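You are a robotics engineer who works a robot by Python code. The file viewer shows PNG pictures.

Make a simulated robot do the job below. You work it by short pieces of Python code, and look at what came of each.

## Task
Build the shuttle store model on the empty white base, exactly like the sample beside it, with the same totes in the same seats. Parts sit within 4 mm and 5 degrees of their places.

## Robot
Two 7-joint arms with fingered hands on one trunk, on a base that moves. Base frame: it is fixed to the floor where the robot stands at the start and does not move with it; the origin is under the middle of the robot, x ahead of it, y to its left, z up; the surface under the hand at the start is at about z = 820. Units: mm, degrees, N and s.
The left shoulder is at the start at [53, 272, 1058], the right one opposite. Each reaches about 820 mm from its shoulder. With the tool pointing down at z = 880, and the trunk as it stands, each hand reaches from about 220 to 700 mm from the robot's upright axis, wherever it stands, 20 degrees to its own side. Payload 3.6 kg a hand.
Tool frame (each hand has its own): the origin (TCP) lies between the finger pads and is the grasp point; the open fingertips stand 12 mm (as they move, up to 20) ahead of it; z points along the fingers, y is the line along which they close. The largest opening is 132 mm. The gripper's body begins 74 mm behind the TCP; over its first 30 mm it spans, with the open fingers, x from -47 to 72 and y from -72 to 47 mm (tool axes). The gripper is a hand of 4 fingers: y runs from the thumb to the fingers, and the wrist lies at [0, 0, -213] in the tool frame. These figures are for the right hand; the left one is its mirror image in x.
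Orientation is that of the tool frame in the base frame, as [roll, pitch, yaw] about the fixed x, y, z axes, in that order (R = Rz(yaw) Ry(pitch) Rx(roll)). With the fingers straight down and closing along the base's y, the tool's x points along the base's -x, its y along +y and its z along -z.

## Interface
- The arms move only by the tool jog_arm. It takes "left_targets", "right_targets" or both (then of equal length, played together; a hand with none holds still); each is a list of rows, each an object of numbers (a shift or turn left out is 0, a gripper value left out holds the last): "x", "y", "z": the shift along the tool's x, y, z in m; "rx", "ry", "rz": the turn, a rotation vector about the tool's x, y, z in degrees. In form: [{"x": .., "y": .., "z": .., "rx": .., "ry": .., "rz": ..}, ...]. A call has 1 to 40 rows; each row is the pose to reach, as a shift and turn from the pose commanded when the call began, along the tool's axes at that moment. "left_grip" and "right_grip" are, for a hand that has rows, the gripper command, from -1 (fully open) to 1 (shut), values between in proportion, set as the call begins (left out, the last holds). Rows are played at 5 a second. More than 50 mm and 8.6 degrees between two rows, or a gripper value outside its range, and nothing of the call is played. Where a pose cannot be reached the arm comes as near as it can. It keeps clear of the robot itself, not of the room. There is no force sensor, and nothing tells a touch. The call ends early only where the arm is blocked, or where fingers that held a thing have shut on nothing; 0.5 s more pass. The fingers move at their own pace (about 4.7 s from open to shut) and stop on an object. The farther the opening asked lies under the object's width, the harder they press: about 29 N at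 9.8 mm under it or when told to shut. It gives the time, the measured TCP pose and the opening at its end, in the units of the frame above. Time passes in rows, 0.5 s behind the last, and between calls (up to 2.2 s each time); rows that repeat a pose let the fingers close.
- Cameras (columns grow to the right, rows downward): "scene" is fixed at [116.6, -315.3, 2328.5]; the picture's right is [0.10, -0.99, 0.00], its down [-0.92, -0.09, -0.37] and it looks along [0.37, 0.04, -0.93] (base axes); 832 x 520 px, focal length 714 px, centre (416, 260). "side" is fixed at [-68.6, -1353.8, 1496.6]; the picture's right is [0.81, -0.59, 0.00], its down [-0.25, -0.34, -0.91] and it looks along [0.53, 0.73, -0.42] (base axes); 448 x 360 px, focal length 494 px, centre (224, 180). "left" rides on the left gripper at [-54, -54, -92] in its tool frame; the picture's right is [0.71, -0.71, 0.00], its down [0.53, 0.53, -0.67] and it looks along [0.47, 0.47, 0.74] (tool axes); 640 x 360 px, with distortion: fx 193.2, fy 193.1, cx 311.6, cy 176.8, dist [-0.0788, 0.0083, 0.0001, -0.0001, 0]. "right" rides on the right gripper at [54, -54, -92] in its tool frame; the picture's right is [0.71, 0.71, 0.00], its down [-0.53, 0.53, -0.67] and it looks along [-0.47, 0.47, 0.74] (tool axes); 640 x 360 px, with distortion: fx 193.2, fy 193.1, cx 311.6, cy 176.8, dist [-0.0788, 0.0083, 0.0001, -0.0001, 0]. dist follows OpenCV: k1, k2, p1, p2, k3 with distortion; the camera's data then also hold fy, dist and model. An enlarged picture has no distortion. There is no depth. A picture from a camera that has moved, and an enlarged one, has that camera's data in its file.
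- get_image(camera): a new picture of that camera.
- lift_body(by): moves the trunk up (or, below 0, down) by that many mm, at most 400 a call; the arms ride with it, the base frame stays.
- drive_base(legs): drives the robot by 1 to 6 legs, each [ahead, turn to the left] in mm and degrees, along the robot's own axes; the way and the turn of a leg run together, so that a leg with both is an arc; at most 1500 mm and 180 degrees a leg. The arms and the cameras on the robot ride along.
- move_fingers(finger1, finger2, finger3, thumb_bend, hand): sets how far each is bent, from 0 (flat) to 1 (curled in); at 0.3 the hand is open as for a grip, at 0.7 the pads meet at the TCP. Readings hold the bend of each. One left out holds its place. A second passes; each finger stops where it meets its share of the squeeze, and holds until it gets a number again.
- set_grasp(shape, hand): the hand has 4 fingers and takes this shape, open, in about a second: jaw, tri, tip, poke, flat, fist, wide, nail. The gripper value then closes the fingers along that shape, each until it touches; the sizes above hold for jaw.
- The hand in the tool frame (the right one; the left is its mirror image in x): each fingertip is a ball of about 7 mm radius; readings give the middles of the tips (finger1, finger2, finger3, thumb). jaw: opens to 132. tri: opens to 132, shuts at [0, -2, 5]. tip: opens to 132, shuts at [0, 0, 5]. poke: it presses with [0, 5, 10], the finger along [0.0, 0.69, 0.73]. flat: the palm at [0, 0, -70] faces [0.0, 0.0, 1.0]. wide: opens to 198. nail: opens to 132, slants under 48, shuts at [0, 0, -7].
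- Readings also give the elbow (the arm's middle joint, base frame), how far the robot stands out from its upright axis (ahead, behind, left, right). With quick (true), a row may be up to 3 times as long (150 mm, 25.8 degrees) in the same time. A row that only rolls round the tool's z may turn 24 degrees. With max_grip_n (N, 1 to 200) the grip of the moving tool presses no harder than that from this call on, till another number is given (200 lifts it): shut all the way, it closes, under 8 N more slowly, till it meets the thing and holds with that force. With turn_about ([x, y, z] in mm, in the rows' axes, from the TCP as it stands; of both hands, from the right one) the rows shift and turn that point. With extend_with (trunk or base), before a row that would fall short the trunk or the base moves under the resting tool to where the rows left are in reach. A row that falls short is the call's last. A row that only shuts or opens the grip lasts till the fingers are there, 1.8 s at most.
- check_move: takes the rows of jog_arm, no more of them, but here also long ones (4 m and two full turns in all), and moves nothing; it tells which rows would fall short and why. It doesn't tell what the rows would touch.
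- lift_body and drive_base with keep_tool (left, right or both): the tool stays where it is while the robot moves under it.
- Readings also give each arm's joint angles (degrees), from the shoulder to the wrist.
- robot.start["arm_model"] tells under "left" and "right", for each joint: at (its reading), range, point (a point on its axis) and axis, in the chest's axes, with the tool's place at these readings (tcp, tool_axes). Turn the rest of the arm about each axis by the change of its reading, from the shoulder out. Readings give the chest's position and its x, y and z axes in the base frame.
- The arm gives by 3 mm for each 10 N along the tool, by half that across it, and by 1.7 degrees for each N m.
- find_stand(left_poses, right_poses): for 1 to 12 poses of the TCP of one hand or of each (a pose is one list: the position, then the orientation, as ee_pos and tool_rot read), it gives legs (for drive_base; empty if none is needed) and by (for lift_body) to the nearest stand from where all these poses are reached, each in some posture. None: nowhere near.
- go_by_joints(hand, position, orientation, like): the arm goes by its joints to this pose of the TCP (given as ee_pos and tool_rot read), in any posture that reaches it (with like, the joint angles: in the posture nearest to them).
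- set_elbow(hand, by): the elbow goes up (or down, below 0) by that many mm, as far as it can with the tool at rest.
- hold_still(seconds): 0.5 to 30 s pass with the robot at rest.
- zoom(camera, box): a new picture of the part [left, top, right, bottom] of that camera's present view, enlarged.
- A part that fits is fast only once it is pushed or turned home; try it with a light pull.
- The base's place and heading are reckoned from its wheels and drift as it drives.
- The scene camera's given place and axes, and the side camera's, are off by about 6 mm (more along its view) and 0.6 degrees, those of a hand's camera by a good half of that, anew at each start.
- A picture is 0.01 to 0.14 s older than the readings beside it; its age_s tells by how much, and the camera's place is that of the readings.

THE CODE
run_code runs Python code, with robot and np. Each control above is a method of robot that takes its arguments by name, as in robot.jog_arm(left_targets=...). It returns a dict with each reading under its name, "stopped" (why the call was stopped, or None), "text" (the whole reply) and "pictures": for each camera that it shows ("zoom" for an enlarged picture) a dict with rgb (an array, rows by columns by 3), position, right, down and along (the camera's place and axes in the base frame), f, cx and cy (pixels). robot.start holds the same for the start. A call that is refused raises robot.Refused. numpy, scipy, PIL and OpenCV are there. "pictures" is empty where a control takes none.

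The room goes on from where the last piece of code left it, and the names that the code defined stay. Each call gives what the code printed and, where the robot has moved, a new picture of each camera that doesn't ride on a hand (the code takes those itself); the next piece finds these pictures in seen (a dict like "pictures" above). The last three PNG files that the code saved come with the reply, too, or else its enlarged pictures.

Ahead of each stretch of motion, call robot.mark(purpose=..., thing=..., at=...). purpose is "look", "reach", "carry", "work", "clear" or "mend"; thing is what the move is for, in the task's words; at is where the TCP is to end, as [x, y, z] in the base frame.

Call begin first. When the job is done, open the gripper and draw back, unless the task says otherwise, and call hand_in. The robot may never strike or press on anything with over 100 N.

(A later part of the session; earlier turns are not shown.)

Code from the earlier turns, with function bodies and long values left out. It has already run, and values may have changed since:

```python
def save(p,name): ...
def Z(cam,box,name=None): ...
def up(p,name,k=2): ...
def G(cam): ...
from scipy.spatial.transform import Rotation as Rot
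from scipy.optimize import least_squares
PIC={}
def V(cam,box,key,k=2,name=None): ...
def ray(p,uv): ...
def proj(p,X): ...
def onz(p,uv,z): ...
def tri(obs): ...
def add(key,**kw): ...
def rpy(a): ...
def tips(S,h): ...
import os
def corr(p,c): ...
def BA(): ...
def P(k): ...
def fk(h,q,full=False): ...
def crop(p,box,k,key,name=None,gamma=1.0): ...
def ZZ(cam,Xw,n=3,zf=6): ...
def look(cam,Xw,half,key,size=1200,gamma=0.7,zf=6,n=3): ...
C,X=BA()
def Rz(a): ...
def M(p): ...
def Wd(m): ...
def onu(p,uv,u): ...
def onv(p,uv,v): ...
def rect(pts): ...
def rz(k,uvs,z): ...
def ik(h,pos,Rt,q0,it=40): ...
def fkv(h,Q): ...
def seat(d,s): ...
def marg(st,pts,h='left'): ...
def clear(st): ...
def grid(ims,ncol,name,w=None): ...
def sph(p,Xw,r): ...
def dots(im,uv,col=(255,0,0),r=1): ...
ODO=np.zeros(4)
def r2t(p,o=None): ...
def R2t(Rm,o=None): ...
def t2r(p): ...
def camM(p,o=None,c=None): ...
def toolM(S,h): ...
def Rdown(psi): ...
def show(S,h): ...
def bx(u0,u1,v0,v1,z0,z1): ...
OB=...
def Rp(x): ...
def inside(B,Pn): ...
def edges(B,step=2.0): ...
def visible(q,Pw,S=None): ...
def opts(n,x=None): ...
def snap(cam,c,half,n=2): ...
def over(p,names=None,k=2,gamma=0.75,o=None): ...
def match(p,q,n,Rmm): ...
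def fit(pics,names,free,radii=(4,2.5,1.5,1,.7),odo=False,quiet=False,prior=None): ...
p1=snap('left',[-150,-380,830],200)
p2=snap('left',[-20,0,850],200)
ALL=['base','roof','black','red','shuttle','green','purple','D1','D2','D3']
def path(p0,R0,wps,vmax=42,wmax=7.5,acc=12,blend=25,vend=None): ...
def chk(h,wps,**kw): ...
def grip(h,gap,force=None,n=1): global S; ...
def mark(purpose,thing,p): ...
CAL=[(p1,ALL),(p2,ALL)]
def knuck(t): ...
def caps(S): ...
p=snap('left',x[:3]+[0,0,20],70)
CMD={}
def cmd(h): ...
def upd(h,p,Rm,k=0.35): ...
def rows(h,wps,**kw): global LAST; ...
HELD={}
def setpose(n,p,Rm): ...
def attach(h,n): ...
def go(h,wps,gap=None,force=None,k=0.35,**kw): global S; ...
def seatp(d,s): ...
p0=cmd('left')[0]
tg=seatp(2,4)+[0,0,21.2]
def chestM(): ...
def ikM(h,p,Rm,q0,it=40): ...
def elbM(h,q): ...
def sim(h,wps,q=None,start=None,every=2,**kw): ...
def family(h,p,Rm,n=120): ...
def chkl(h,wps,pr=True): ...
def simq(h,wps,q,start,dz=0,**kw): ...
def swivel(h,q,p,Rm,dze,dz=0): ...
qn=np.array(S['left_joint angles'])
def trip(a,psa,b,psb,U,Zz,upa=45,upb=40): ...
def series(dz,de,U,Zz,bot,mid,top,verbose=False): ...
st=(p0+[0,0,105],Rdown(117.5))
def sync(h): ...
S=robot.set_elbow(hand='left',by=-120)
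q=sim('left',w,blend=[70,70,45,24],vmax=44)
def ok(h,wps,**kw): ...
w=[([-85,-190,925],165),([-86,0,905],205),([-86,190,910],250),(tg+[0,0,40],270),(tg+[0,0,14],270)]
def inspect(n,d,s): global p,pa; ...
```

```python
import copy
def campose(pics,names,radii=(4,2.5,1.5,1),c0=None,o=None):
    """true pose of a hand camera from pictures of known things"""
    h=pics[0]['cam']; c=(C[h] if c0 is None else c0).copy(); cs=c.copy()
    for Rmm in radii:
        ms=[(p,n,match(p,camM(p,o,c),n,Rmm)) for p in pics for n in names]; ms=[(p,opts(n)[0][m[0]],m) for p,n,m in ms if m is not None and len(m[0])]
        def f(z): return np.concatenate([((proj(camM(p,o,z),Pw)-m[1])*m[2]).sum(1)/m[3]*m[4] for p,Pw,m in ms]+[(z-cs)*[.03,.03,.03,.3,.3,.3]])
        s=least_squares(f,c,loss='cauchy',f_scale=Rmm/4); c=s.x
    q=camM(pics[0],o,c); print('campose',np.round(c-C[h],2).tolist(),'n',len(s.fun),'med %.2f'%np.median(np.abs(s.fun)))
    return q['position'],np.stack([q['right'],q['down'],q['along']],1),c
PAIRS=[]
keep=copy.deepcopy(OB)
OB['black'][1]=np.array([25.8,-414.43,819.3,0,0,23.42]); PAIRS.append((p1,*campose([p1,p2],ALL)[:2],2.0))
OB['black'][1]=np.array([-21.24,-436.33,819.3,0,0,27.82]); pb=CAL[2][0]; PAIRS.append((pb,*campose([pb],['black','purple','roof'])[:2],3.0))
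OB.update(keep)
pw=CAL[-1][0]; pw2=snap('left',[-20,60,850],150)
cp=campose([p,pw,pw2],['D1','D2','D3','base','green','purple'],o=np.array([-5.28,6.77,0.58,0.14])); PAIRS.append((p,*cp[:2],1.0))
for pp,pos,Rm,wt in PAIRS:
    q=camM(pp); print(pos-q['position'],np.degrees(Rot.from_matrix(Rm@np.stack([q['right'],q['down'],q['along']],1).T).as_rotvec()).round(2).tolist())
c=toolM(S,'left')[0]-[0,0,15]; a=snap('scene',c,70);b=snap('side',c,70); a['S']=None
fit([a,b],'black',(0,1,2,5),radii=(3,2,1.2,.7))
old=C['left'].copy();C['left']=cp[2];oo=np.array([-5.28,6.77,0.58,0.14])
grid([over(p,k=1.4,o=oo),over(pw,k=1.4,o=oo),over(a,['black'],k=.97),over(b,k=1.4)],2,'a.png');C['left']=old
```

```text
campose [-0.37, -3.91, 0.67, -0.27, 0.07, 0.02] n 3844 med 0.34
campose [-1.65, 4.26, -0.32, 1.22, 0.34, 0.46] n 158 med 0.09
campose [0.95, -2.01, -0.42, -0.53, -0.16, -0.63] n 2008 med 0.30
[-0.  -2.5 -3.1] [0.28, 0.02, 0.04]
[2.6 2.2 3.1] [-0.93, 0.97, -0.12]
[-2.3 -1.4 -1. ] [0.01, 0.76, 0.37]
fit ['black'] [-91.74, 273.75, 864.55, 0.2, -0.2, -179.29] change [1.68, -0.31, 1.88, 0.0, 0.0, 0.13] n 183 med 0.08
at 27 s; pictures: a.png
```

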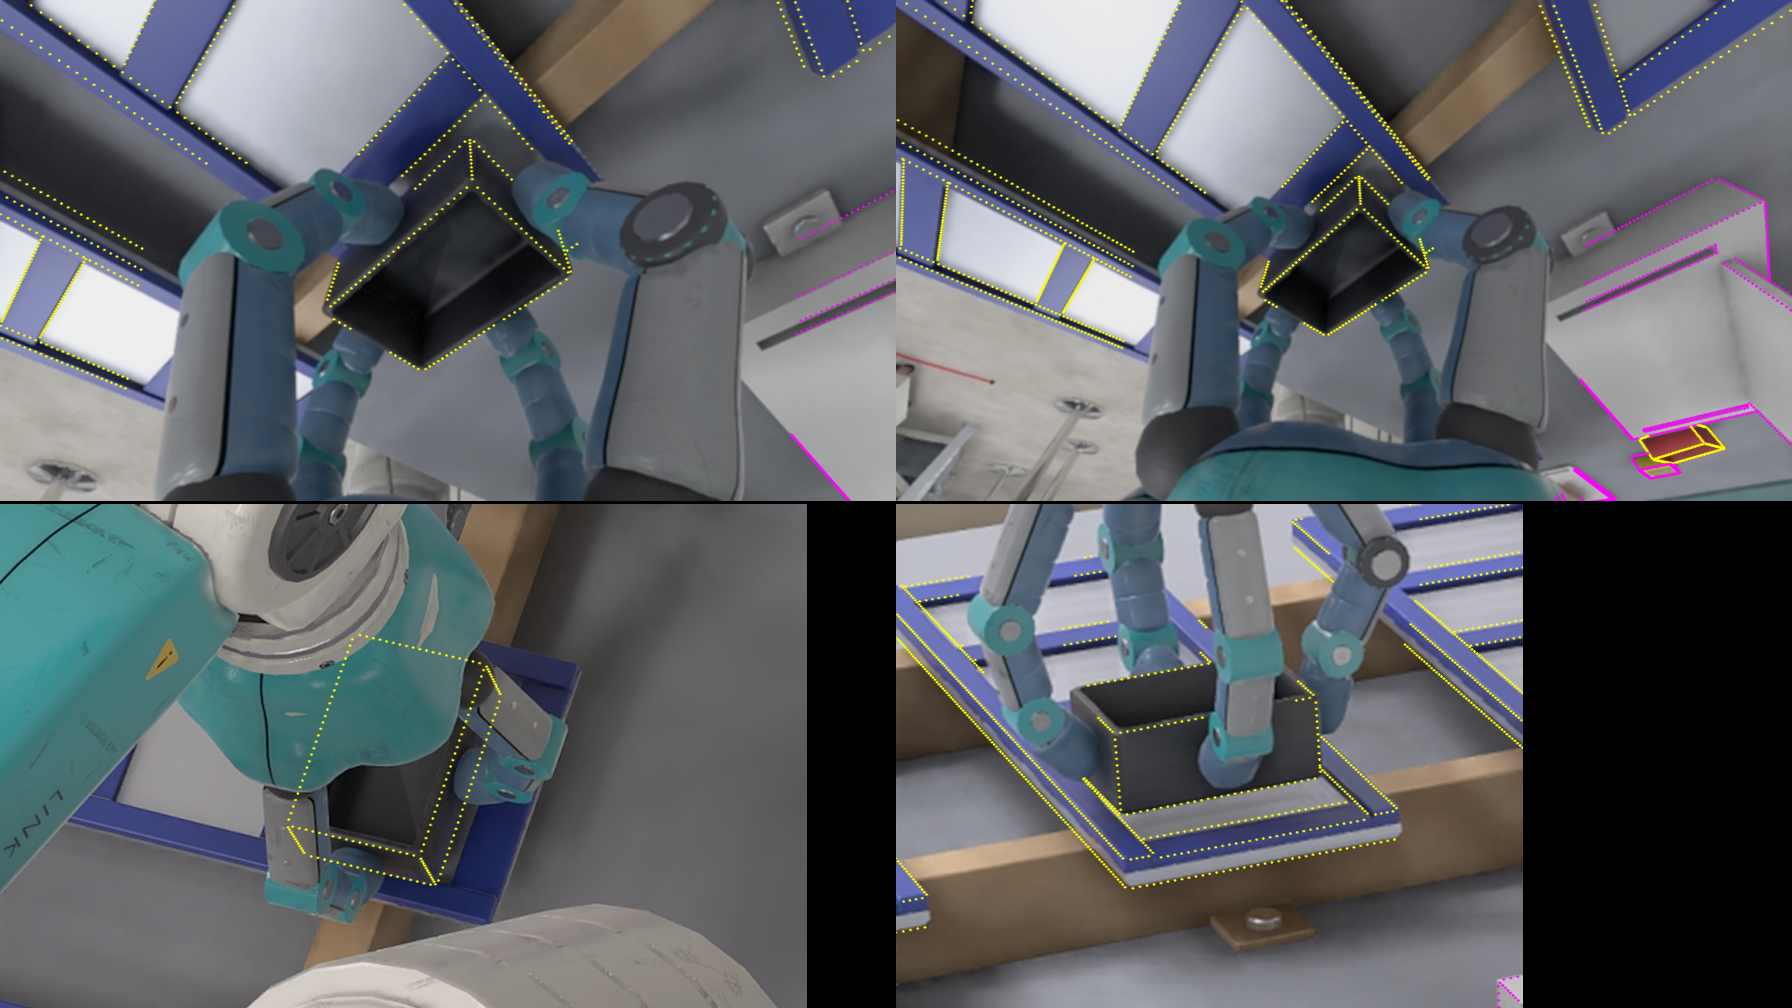

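```python
def plain(p,key,k=2,gamma=0.65):
    H,W=p['rgb'].shape[:2]; q=crop(p,(0,0,W,H),k,key,gamma=gamma); q.pop('sm',None); return q
c=np.array([-95,262,865.])
def tight(cam,c,half,key,size=1000,gamma=0.6,n=3):
    p=snap(cam,c,half,n); q=camM(p); uv=proj(q,c); s=q['f']/((np.array(c)-q['position'])@q['along'])
    hx,hy=(half,half) if np.isscalar(half) else half; H,W=p['rgb'].shape[:2]
    box=[int(max(0,uv[0]-hx*s)),int(max(0,uv[1]-hy*s)),int(min(W,uv[0]+hx*s)),int(min(H,uv[1]+hy*s))]
    return crop(p,box,max(1,round(size/max(box[2]-box[0],box[3]-box[1]))),key,gamma=gamma)
tight('scene',c,(60,50),'t1');tight('side',c,(60,40),'t2');plain(pw,'t3',2.5);
```

```text
at 27 s; pictures: t1.png, t2.png, t3.png
```

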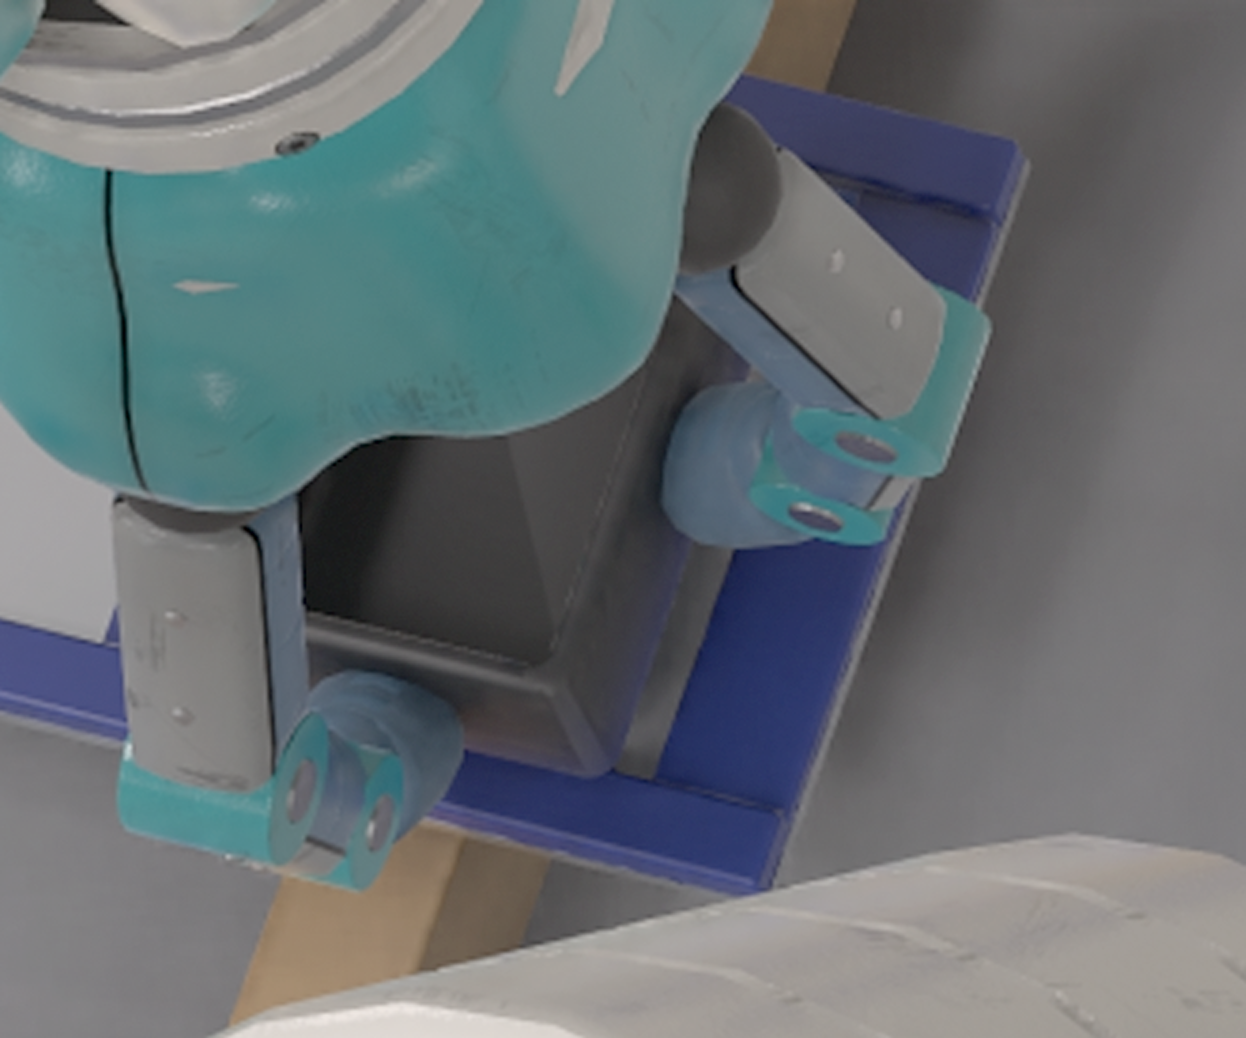

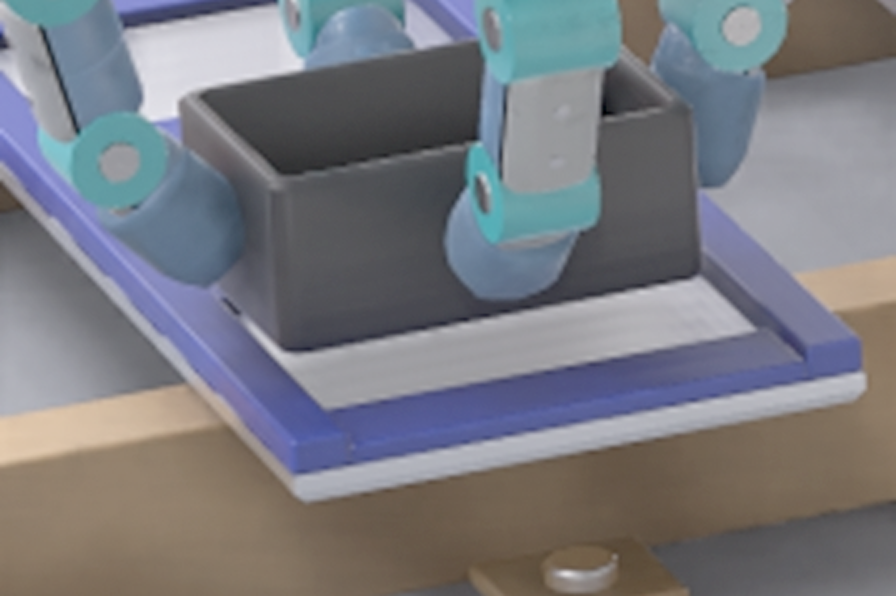

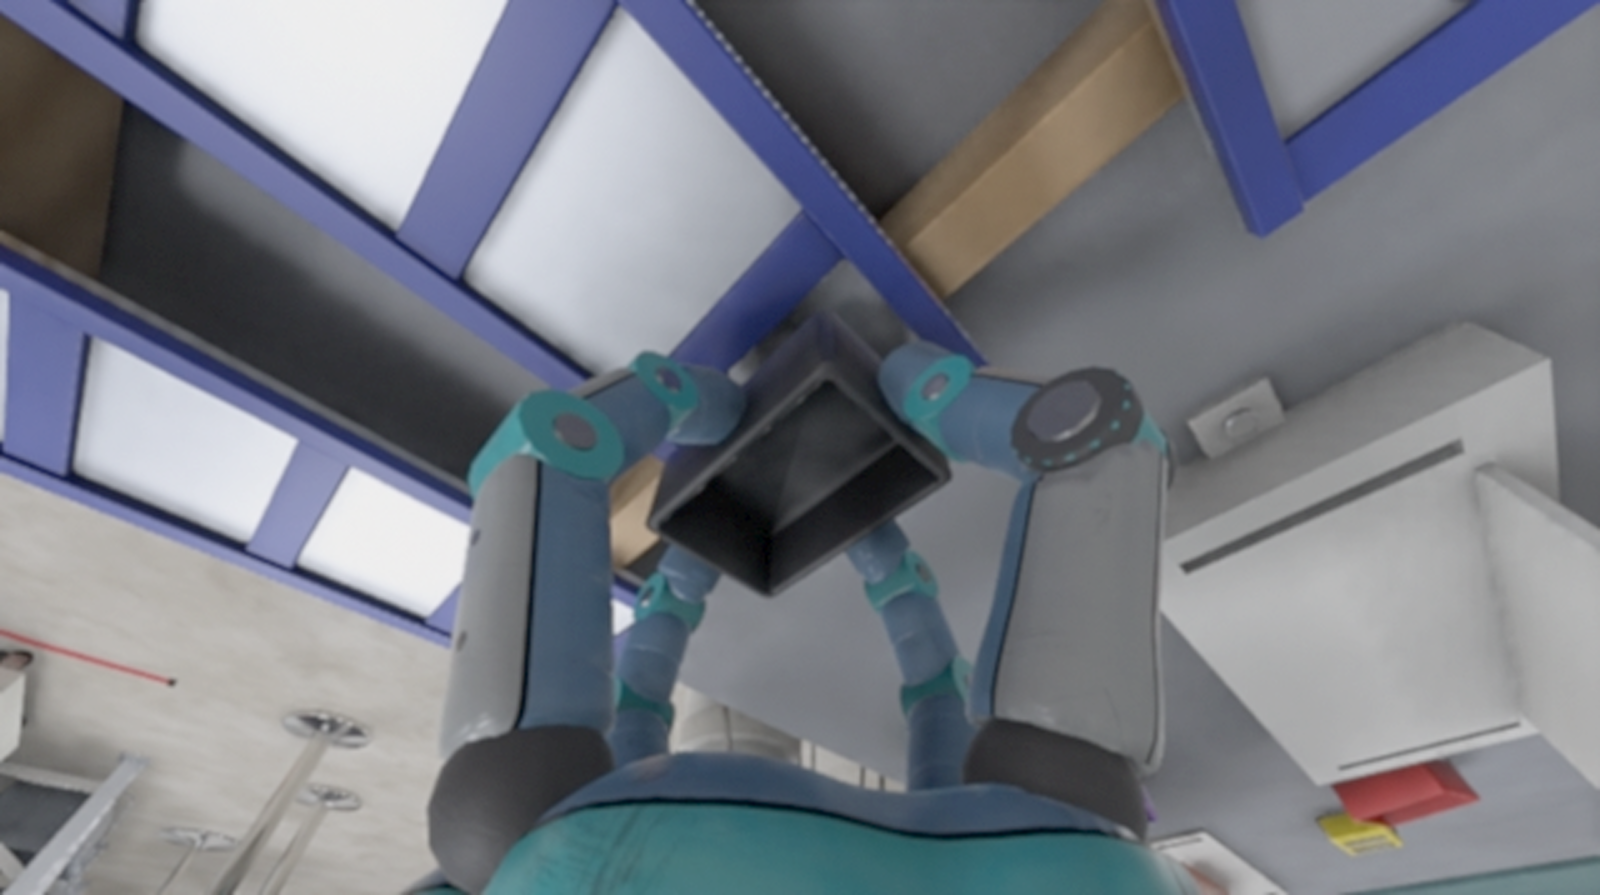

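```python
def Q(k): return camM(PIC[k])
print('tote top FR',tri([(Q('t1'),(558,688)),(Q('t2'),(277,183))]),'bottom',tri([(Q('t1'),(608,782)),(Q('t2'),(280,356))]))
print('deck BR',tri([(Q('t1'),(1018,140)),(Q('t2'),(860,336))]),'seat FR',tri([(Q('t1'),(656,777)),(Q('t2'),(325,410))]), 'seat',seatp(2,4))
print('rail inner end',tri([(Q('t1'),(992,216)),(Q('t2'),(806,346))]),tri([(Q('t1'),(782,815)),(Q('t2'),(350,438))]))
def pnp(key,pts,c0=None):
    p=PIC[key];h=p['cam'];Xs=np.array([a for a,b in pts],float);uv=np.array([b for a,b in pts],float)
    def f(z):
        q=camM(p,None,z); return ((proj(q,Xs)-uv)).ravel()
    s=least_squares(f,C[h],loss='soft_l1',f_scale=2); q=camM(p,None,s.x);q0=camM(p); print('res px',s.fun.reshape(-1,2).round().tolist())
    Rm=np.stack([q['right'],q['down'],q['along']],1)
    print('dpos',q['position']-q0['position'],'drot',np.degrees(Rot.from_matrix(Rm@np.stack([q0['right'],q0['down'],q0['along']],1).T).as_rotvec()).round(2).tolist())
    return q['position'],Rm,s.x
def op(n,a): x=OB[n][1]; return x[:3]+Rp(x)@np.array(a,float)
cp=pnp('t3',[(op('D3',(-39.5,-119.6,8.5)),(1262,238)),(op('base',(59.7,144.8,25.55)),(1549,361)),(op('base',(59.7,144.8,0)),(1468,322)),(op('base',(40.2,128.6,25.55)),(1457,440)),(op('base',(40.2,120.9,25.55)),(1465,451)),(op('base',(-40.2,128.6,25.55)),(1180,566)),(op('base',(-40.2,120.9,25.55)),(1187,574)),(op('base',(-54.8,-144.8,25.55)),(1317,784)),
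 (op('D2',(-31,6.6,7.5)),(396,236)),(op('D2',(-31,-6.6,7.5)),(461,280)),(op('D2',(31,-49.2,8)),(805,210)),(op('D2',(31,-62.4,8)),(846,258)),(op('D2',(31,-6.6,8)),(618,5)),(op('D1',(-31,49.2,7.5)),(66,476)),(op('D1',(-31,6.6,7.5)),(246,548)),(op('D1',(-31,-6.6,7.5)),(292,569))])
PAIRS[-1]=(p,*cp[:2],1.0)
q=camM(PIC['t3'],None,cp[2]); print([onz(q,uv,888.5) for uv in[(826,358),(953,479),(770,599),(644,526)]])
```

```text
tote top FR (array([-119.6,  255.3,  888.4]), [0.2, 0.2]) bottom (array([-120.7,  255. ,  864.2]), [0.2, 0.2])
deck BR (array([-45.5, 239.6, 858.5]), [0.2, 0.2]) seat FR (array([-116.2,  253.1,  856.2]), [0.3, 0.3]) seat [-85.6 274.5 853.8]
rail inner end (array([-53.5, 239.5, 858.5]), [0.4, 0.4]) (array([-117.2,  239.8,  857.3]), [0.3, 0.3])
res px [[2.0, 6.0], [1.0, -4.0], [-6.0, -5.0], [5.0, -4.0], [0.0, 0.0], [-2.0, -2.0], [-1.0, 0.0], [1.0, 2.0], [-0.0, -4.0], [-1.0, -1.0], [-2.0, 5.0], [0.0, 6.0], [2.0, 3.0], [-0.0, -1.0], [-1.0, 0.0], [0.0, -1.0]]
dpos [-3.3 -1.5 -1.4] drot [0.02, 0.14, 0.26]
[array([-62.2, 295.2, 888.5]), array([-61.9, 256.4, 888.5]), array([-118.7,  255.7,  888.5]), array([-119.7,  293.9,  888.5])]
at 27 s; pictures: none, as the robot has not moved
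```

```python
def setodo(o):
    old=ODO.copy();ODO[:]=o
    for h in CMD:
        p,Rm=CMD[h];D=Rz(ODO[3]-old[3]);CMD[h]=(D@(p-old[:3])+ODO[:3],D@Rm)
def rel(h,ds,dyaw=0,**kw):
    p,Rm=cmd(h); return go(h,[(p+np.array(d,float),Rz(dyaw)@Rm) for d in ds],**kw)
setodo([-3.0,8.4,0.6,0.38])
OB['black'][1][:3]=[-91,274.6,864.3];attach('left','black')
rel('left',[(5.5,0,-3),(5.5,0,-10)],dyaw=-0.6,acc=4,blend=3)
a=tight('scene',c,(60,50),'t1');b=tight('side',c,(60,40),'t2')
grid([over(a,k=.7,gamma=1),over(b,k=.9,gamma=1)],2,'a.png');os.remove('t1.png');os.remove('t2.png')
```

```text
in hand [-1.   0.2 19.6]
left t=28.1 pos [-85.8 271.9 874.6] psi 270.11 tilt(u,v) -0.60 -0.10 gap 49.5 stopped None 
   tips [[-24.6, 0.0, 4.0], [-0.9, 34.1, 5.4], [22.8, 0.1, 5.5], [0.3, -33.9, 4.9]] bend [0.59, 0.54, 0.61, 0.53] 
   q [ -55.9   22.6   39.7  118.9 -128.7   84.    19.4] elbow [-361.8  345.2 1136.8] base [ 147.9 -212.4  -63.1] chest z 1294.1
   miss [-1.9 -1.8 -2.7] rows 4
at 28 s; pictures: scene, side, a.png
```

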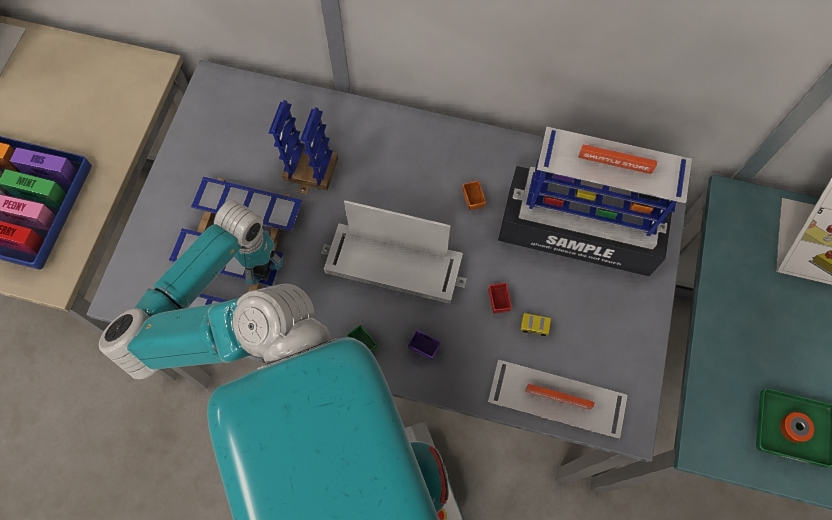

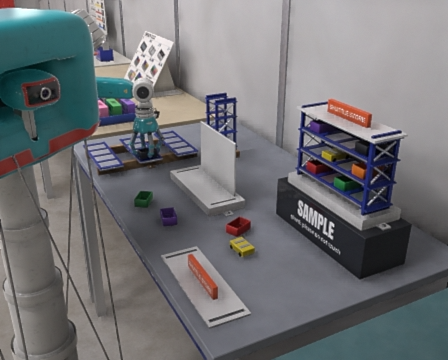

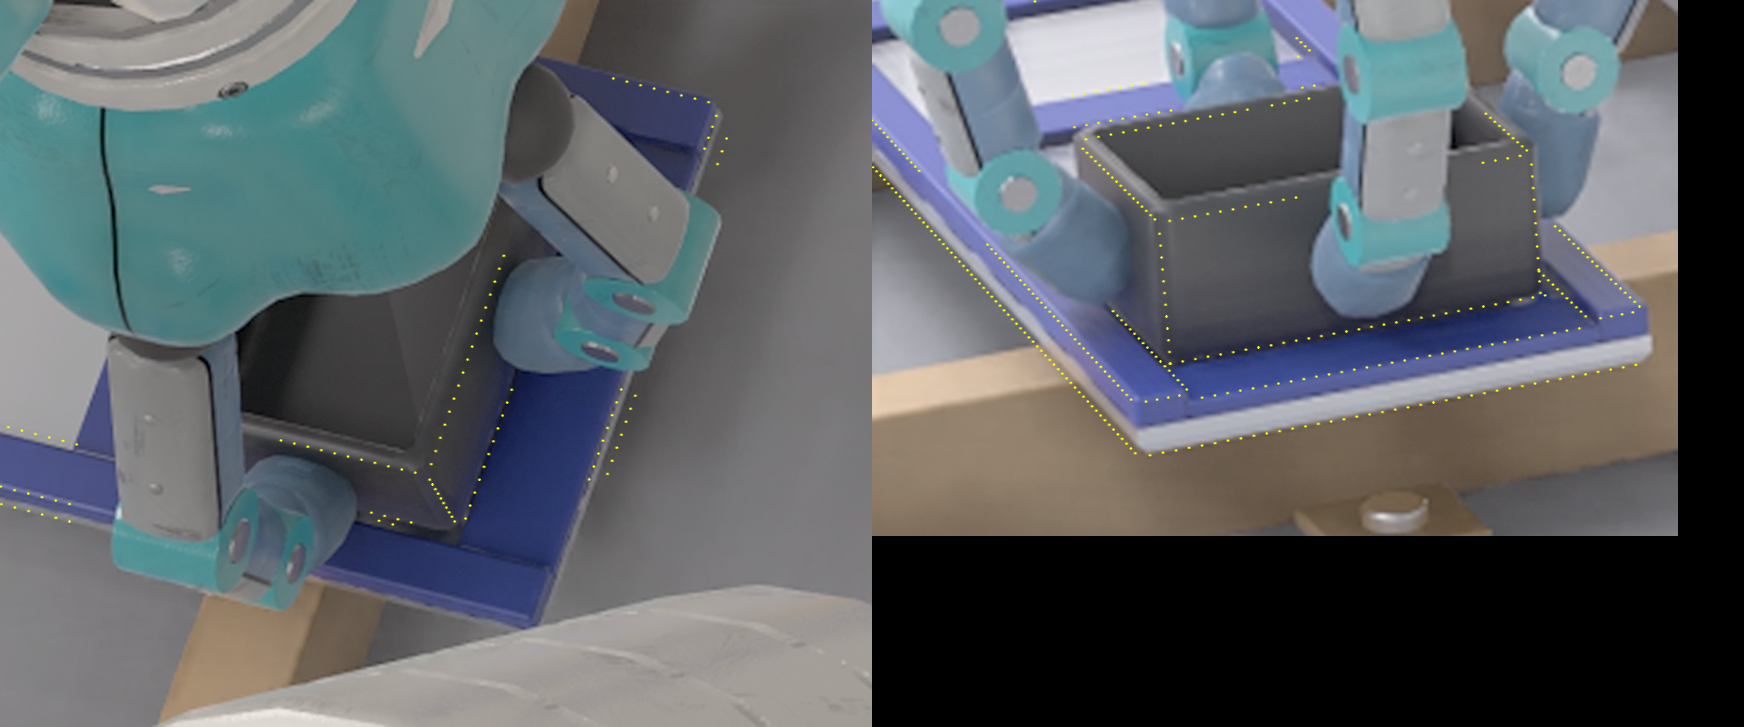

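```python
rel('left',[(0.3,1.3,-1.8)],acc=4)
mark('clear','black tote',cmd('left')[0]+[0,0,40])
grip('left',76); HELD.pop('left')
OB['black'][1]=np.array([*seatp(2,4)+[0,0,.3],0,0,0.])
def two(c,h1=(60,50),h2=(60,40),names=None,extra=[]):
    a=tight('scene',c,h1,'t1',size=800);b=tight('side',c,h2,'t2',size=800);os.remove('t1.png');os.remove('t2.png')
    grid([over(a,names,k=750/a['rgb'].shape[1],gamma=1),over(b,names,k=750/b['rgb'].shape[1],gamma=1)]+extra,2,'a.png')
two(seatp(2,4)+[0,0,10])
```

```text
left t=29.0 pos [-85.3 273.6 872.1] psi 270.11 tilt(u,v) -0.50 -0.10 gap 49.5 stopped None 
   tips [[-24.6, 0.0, 4.0], [-0.9, 34.1, 5.4], [22.8, 0.1, 5.5], [0.3, -33.9, 4.9]] bend [0.59, 0.54, 0.6, 0.53] 
   q [ -55.8   22.5   39.5  118.6 -129.    83.8   19.3] elbow [-361.2  350.1 1136.4] base [ 147.9 -212.4  -63.1] chest z 1294.1
   miss [-1.1 -0.8 -2.4] rows 2
left t=30.2 pos [-85.5 272.2 872.3] psi 270.11 tilt(u,v) -0.50 -0.10 gap 76.7 stopped None 
   tips [[-44.1, -0.1, 3.9], [0.1, 47.0, 4.7], [43.7, -0.1, 6.3], [0.0, -45.0, 4.9]] bend [0.47, 0.46, 0.47, 0.47] 
   q [ -55.8   22.4   39.4  118.5 -129.    83.6   19.2] elbow [-361.   348.2 1134.3] base [ 147.9 -212.4  -63.1] chest z 1294.0
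at 30 s; pictures: scene, side, a.png
```

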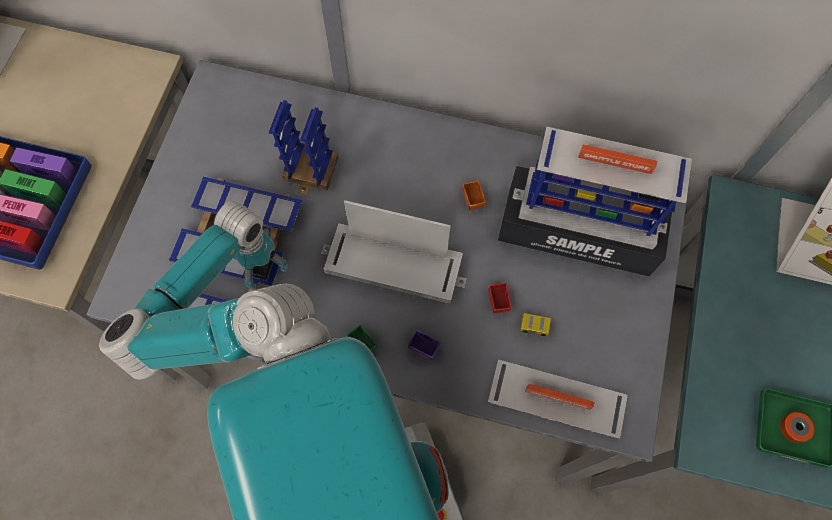

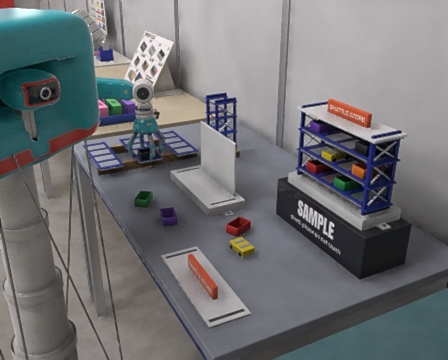

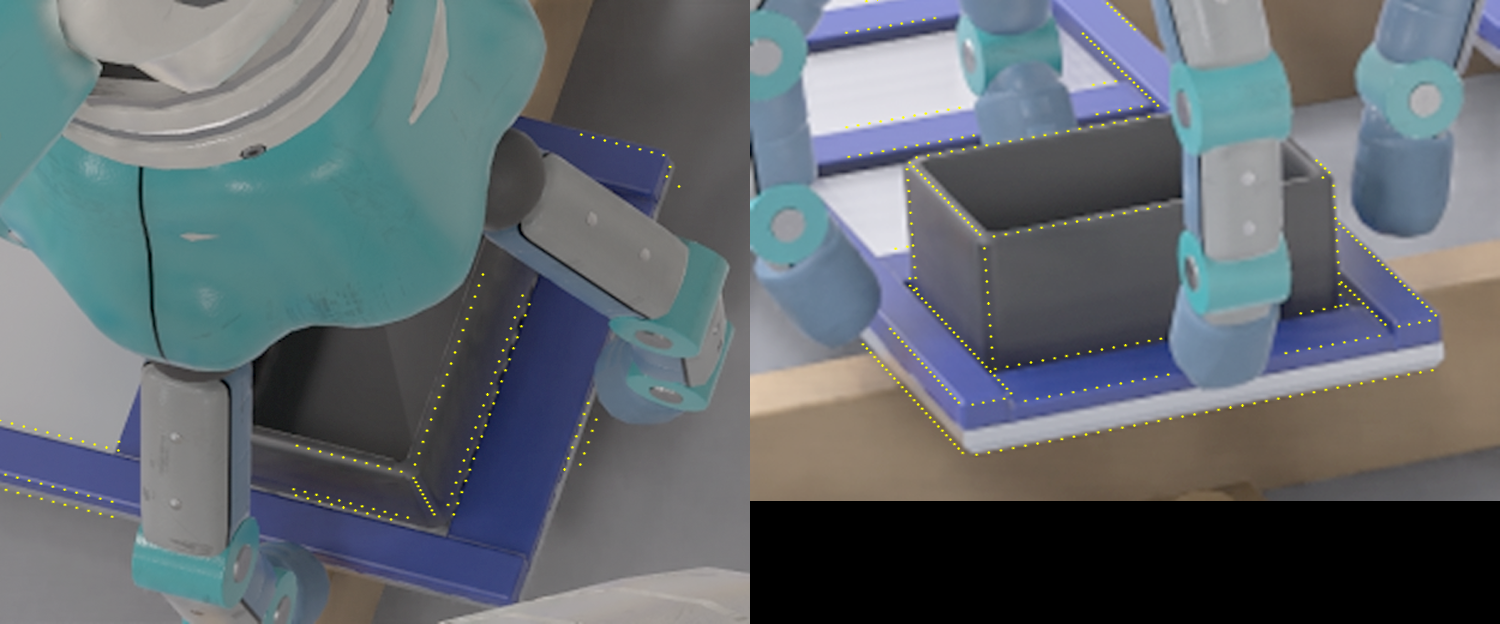

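```python
x=OB['red'][1];p0=cmd('left')[0]
mark('reach','red tote',[x[0],x[1],839.5])
w=[(p0+[0,0,42],268),([-86,190,916],260),([-86,0,908],235),([-80,-170,905],210),([x[0],x[1],895],x[5]+180),([x[0],x[1],872],x[5]+180)]
kw=dict(blend=[18,40,70,50,20],vmax=44)
ok('left',w,**kw);go('left',w,gap=78,k=.8,**kw)
def relook(n,h='left'):
    x=OB[n][1]; a=snap('scene',x[:3],70);b=snap('side',x[:3]+[0,0,10],70)
    fit([a,b],n,(0,1,5),radii=(2,1.2,.7))
    p=snap(h,x[:3]+[0,0,20],70); o=fit([p],[n],(0,1,2),odo=True,radii=(3,2,1.2,.7))
    grid([over(p,k=1.1),over(a,k=.76),over(b,k=1.1)],3,'a.png',w=1600); return o
o=relook('red')
```

```text
left t=34.3 pos [ -20.3 -249.2  869.6] psi 203.01 tilt(u,v) 0.33 0.25 gap 77.2 stopped None 
   tips [[-45.2, -0.2, 5.4], [-0.6, 46.1, 5.0], [45.6, -0.3, 5.8], [-0.2, -46.4, 5.4]] bend [0.47, 0.46, 0.47, 0.46] 
   q [  29.8   40.7  -36.6   89.8 -129.9   91.1   22.3] elbow [ -43.3   38.6 1097.6] base [ 147.9 -212.4  -63.1] chest z 1294.6
   miss [-1.7 -1.7 -2.4] rows 18
fit ['red'] [-18.98, -247.9, 819.3, 0.0, 0.0, 23.05] change [-0.43, -0.37, 0.0, 0.0, 0.0, 0.1] n 205 med 0.10
fit odo ['red'] [-2.71, 8.83, 1.36, 0.38] change [0.29, 0.43, 0.76, 0.0] n 152 med 0.13
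at 34 s; pictures: scene, side, a.png
```

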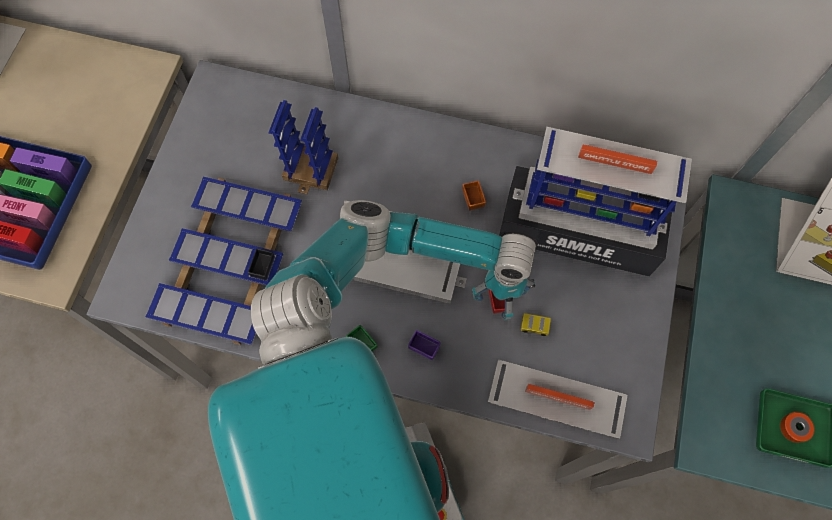

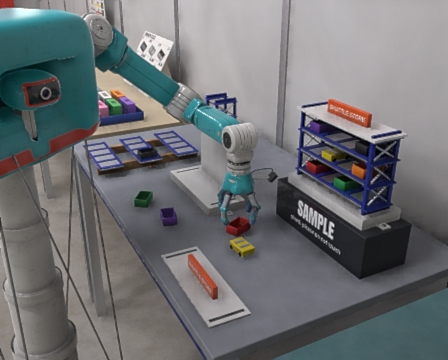

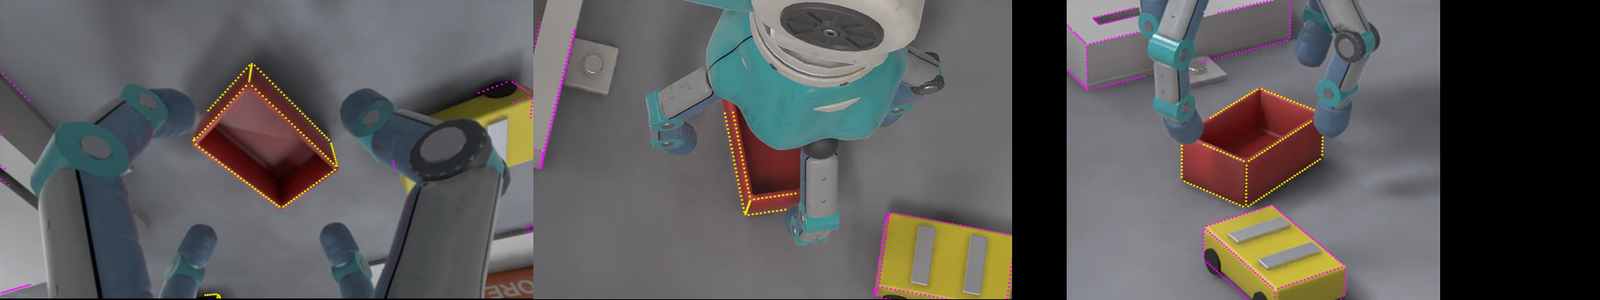

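```python
def pick(n,psi,z=839.5,h='left'):
    x=OB[n][1]
    go(h,[([x[0],x[1],z],psi)],vmax=25,acc=8,k=.6)
    grip(h,0,force=12); inhand(n,h)
def inhand(n,h='left'):
    p,Rm=toolM(S,h); t=np.array(S[h+'_fingertips']); c=p+Rm@[(t[0,0]+t[2,0])/2,(t[1,1]+t[3,1])/2,0]
    x=OB[n][1]; x[:2]=c[:2]
    fit([snap(h,x[:3]+[0,0,15],70)],n,(0,1,5),radii=(2,1.2,.7)); attach(h,n)
pick('red',x[5]+180)
p0=cmd('left')[0]; tg=seatp(1,1)+[0,0,HELD['left'][1][2]]
w=[(p0+[0,0,55],203),([-85,-170,908],200),([-88,0,910],195),([-95,200,918],188),(tg+[10,-20,45],180),(tg+[0,0,14],180)]
kw=dict(blend=[25,40,70,90,24],vmax=44)
chk('left',w,**kw);q=sim('left',w,every=3,**kw)
```

```text
left t=35.5 pos [ -19.2 -247.7  839.3] psi 202.61 tilt(u,v) -0.26 0.11 gap 77.2 stopped None 
   tips [[-45.2, -0.2, 5.4], [-0.6, 46.1, 5.0], [45.6, -0.3, 5.8], [-0.2, -46.4, 5.4]] bend [0.47, 0.46, 0.47, 0.46] 
   q [  28.7   39.3  -38.2   85.5 -131.6   86.3   20. ] elbow [ -53.5   38.3 1089.1] base [ 147.9 -212.4  -63.1] chest z 1294.6
   miss [-0.2  0.2 -0.2] rows 4
left t=37.7 pos [ -19.  -247.6  839.4] psi 202.61 tilt(u,v) -0.26 0.11 gap 42.7 stopped None 
   tips [[-34.9, -0.3, 4.2], [1.0, 24.5, 5.2], [32.3, -0.1, 4.9], [0.3, -22.6, 5.8]] bend [0.53, 0.59, 0.54, 0.59] 
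   q [  28.7   39.3  -38.2   85.5 -131.6   86.3   20.1] elbow [ -53.5   38.3 1089.1] base [ 147.9 -212.4  -63.1] chest z 1294.6
fit ['red'] [-19.18, -245.69, 819.3, 0.0, 0.0, 22.77] change [-1.0, 0.52, 0.0, 0.0, 0.0, -0.28] n 119 med 0.09
in hand [-0.6  1.9 20.1]
23 rows: every row is in reach
left fingertips at the last pose, as now bent (base frame): [[570.0, 239.0, 880.0], [539.0, 269.0, 880.0], [502.0, 250.0, 880.0], [531.0, 222.0, 880.0]]
1 [ -19. -248.  846.] True [  29.   39.  -38.   86. -131.   87.   21.] [ -52.   38. 1092.]
4 [ -43. -220.  899.] True [  26.   45.  -35.  102. -128.   95.   27.] [ -40.   69. 1103.]
7 [ -86. -110.  909.] True [   8.   58.  -31.  126. -128.   93.   30.] [ -48.  177. 1123.]
10 [-89.  17. 911.] True [ -21.   77.  -18.  136. -126.   74.   24.] [ -69.  289. 1221.]
13 [-94. 143. 916.] True [ -66.   75.   13.  136. -127.   57.    1.] [-156.  369. 1299.]
16 [-128.  262.  918.] True [ -66.   22.   39.  131. -126.   84.  -59.] [-394.  364. 1180.]
19 [-185.  375.  919.] True [ -66.    4.   57.  120. -122.   87.  -95.] [-467.  316. 1161.]
22 [-218.  439.  893.] True [ -65.    3.   61.  106. -121.   83. -112.] [-472.  309. 1157.]
23 [-220.  442.  888.] True [ -65.    3.   61.  104. -121.   82. -113.] [-471.  309. 1156.]
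at 38 s; pictures: scene, side, 292_zoom.png, 293_zoom.png
```

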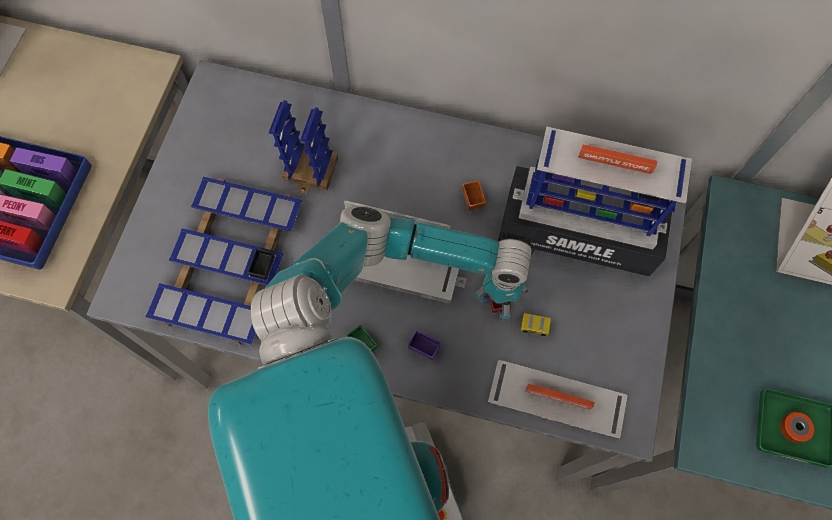

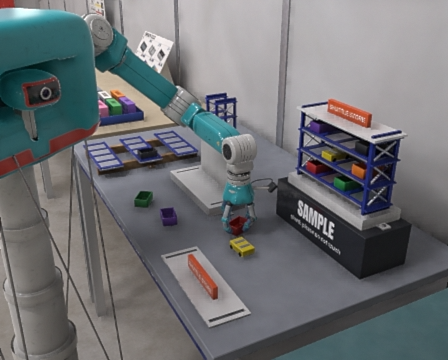

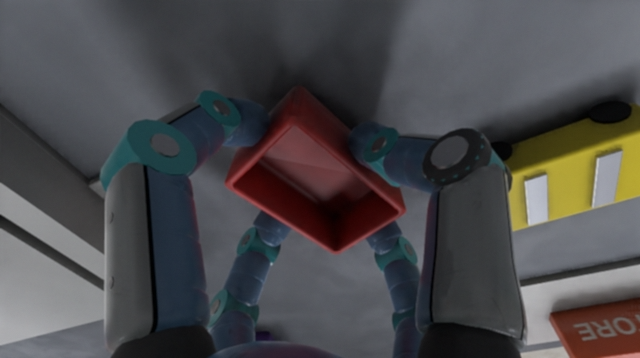

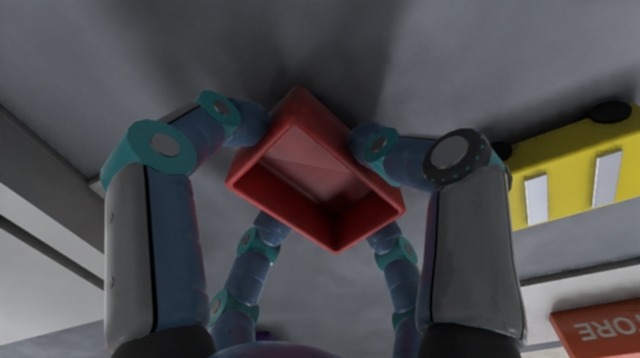

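```python
mark('carry','red tote',tg)
S=robot.set_elbow(hand='left',by=-55); show(S,'left')
off=Rdown(180)@HELD['left'][1]; tg=seatp(1,1)-off+[0,0,.3]
w=[(p0+[0,0,55],203),([-85,-170,905],200),([-88,0,907],195),([-95,200,918],188),(tg+[10,-20,45],180),(tg+[0,0,14],180)]
ok('left',w,**kw);q=sim('left',w,every=4,**kw)
go('left',w,k=.6,**kw)
def hover(n,d,s,h='left'):
    c=OB[n][1][:3]+[0,0,10]
    p=snap(h,c,75); o=fit([p],['D%d'%d],(0,1),odo=True,radii=(3,2,1.2,.7))
    old=ODO.copy(); keep=OB[n][1].copy(); ODO[:]=o; OB[n][1][:3]+=(o-old)[:3]
    fit([p],n,(0,1,5),radii=(2,1.2,.7),quiet=True); im=over(p,k=750/640); ODO[:]=old
    print('hand cam: minus seat',OB[n][1][:3]-seatp(d,s),'yaw %.1f'%((OB[n][1][5]-OB['D%d'%d][1][5]+90)%180-90),'| by reading',keep[:3]-seatp(d,s))
    fit([snap('scene',c,70),snap('side',c,70)],n,(0,1,2,5),radii=(2,1.2,.7))
    print('fixed cams: minus seat',OB[n][1][:3]-seatp(d,s),'yaw %.1f'%((OB[n][1][5]-OB['D%d'%d][1][5]+90)%180-90))
    two(c,h1=(60,42),extra=[im])
hover('red',1,1)
```

```text
left t=38.8 pos [ -19.  -247.7  839.4] psi 202.51 tilt(u,v) -0.37 -0.15 gap 42.7 stopped None 
   tips [[-34.9, -0.3, 4.2], [1.0, 24.5, 5.2], [32.3, -0.1, 4.9], [0.3, -22.6, 5.8]] bend [0.53, 0.59, 0.54, 0.59] 
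   q [  20.7   22.2  -14.    85.  -153.4   98.8    3.9] elbow [-123.    24.7 1032.9] base [ 147.9 -212.4  -63.1] chest z 1294.7
1 [ -19. -248.  846.] True [  21.   22.  -14.   85. -153.  100.    4.] [-123.   22. 1036.]
5 [ -69. -188.  902.] True [  11.   25.  -12.  111. -151.  114.    9.] [-137.   78. 1022.]
9 [-88. -26. 907.] True [ -17.   36.    0.  133. -143.  109.   -0.] [-182.  239. 1049.]
13 [-94. 142. 915.] True [ -52.   40.   23.  137. -131.   88.  -25.] [-276.  366. 1156.]
17 [-147.  298.  919.] True [ -66.   14.   46.  129. -125.   86.  -72.] [-430.  343. 1169.]
21 [-214.  427.  907.] True [ -66.    2.   61.  109. -121.   85. -109.] [-475.  309. 1161.]
23 [-220.  440.  888.] True [ -65.    2.   61.  105. -121.   82. -113.] [-472.  308. 1155.]
left t=43.9 pos [-221.1  440.6  886.8] psi 180.31 tilt(u,v) -0.10 -0.20 gap 42.7 stopped None 
   tips [[-34.9, -0.3, 4.2], [0.7, 24.1, 5.1], [32.3, -0.1, 4.9], [0.3, -22.6, 5.8]] bend [0.53, 0.6, 0.54, 0.59] 
   q [ -54.8   -1.9   73.7  104.5 -128.5   91.9 -119.8] elbow [-459.7  278.5 1112. ] base [ 147.8 -212.4  -63.1] chest z 1294.7
   miss [-0.8  0.5 -1.4] rows 23
fit odo ['D1'] [-2.23, 8.25, 0.6, 0.38] change [0.77, -0.15, 0.0, 0.0] n 187 med 0.20
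hand cam: minus seat [-0.7  1.3 12.9] yaw -0.0 | by reading [-0.7  0.4 12.9]
fit ['red'] [-219.22, 443.63, 866.73, 0.1, -0.4, -0.27] change [1.2, 0.4, 0.02, 0.0, 0.0, -0.26] n 145 med 0.09
fixed cams: minus seat [ 0.5  1.7 12.9] yaw -0.3
at 44 s; pictures: scene, side, a.png
```

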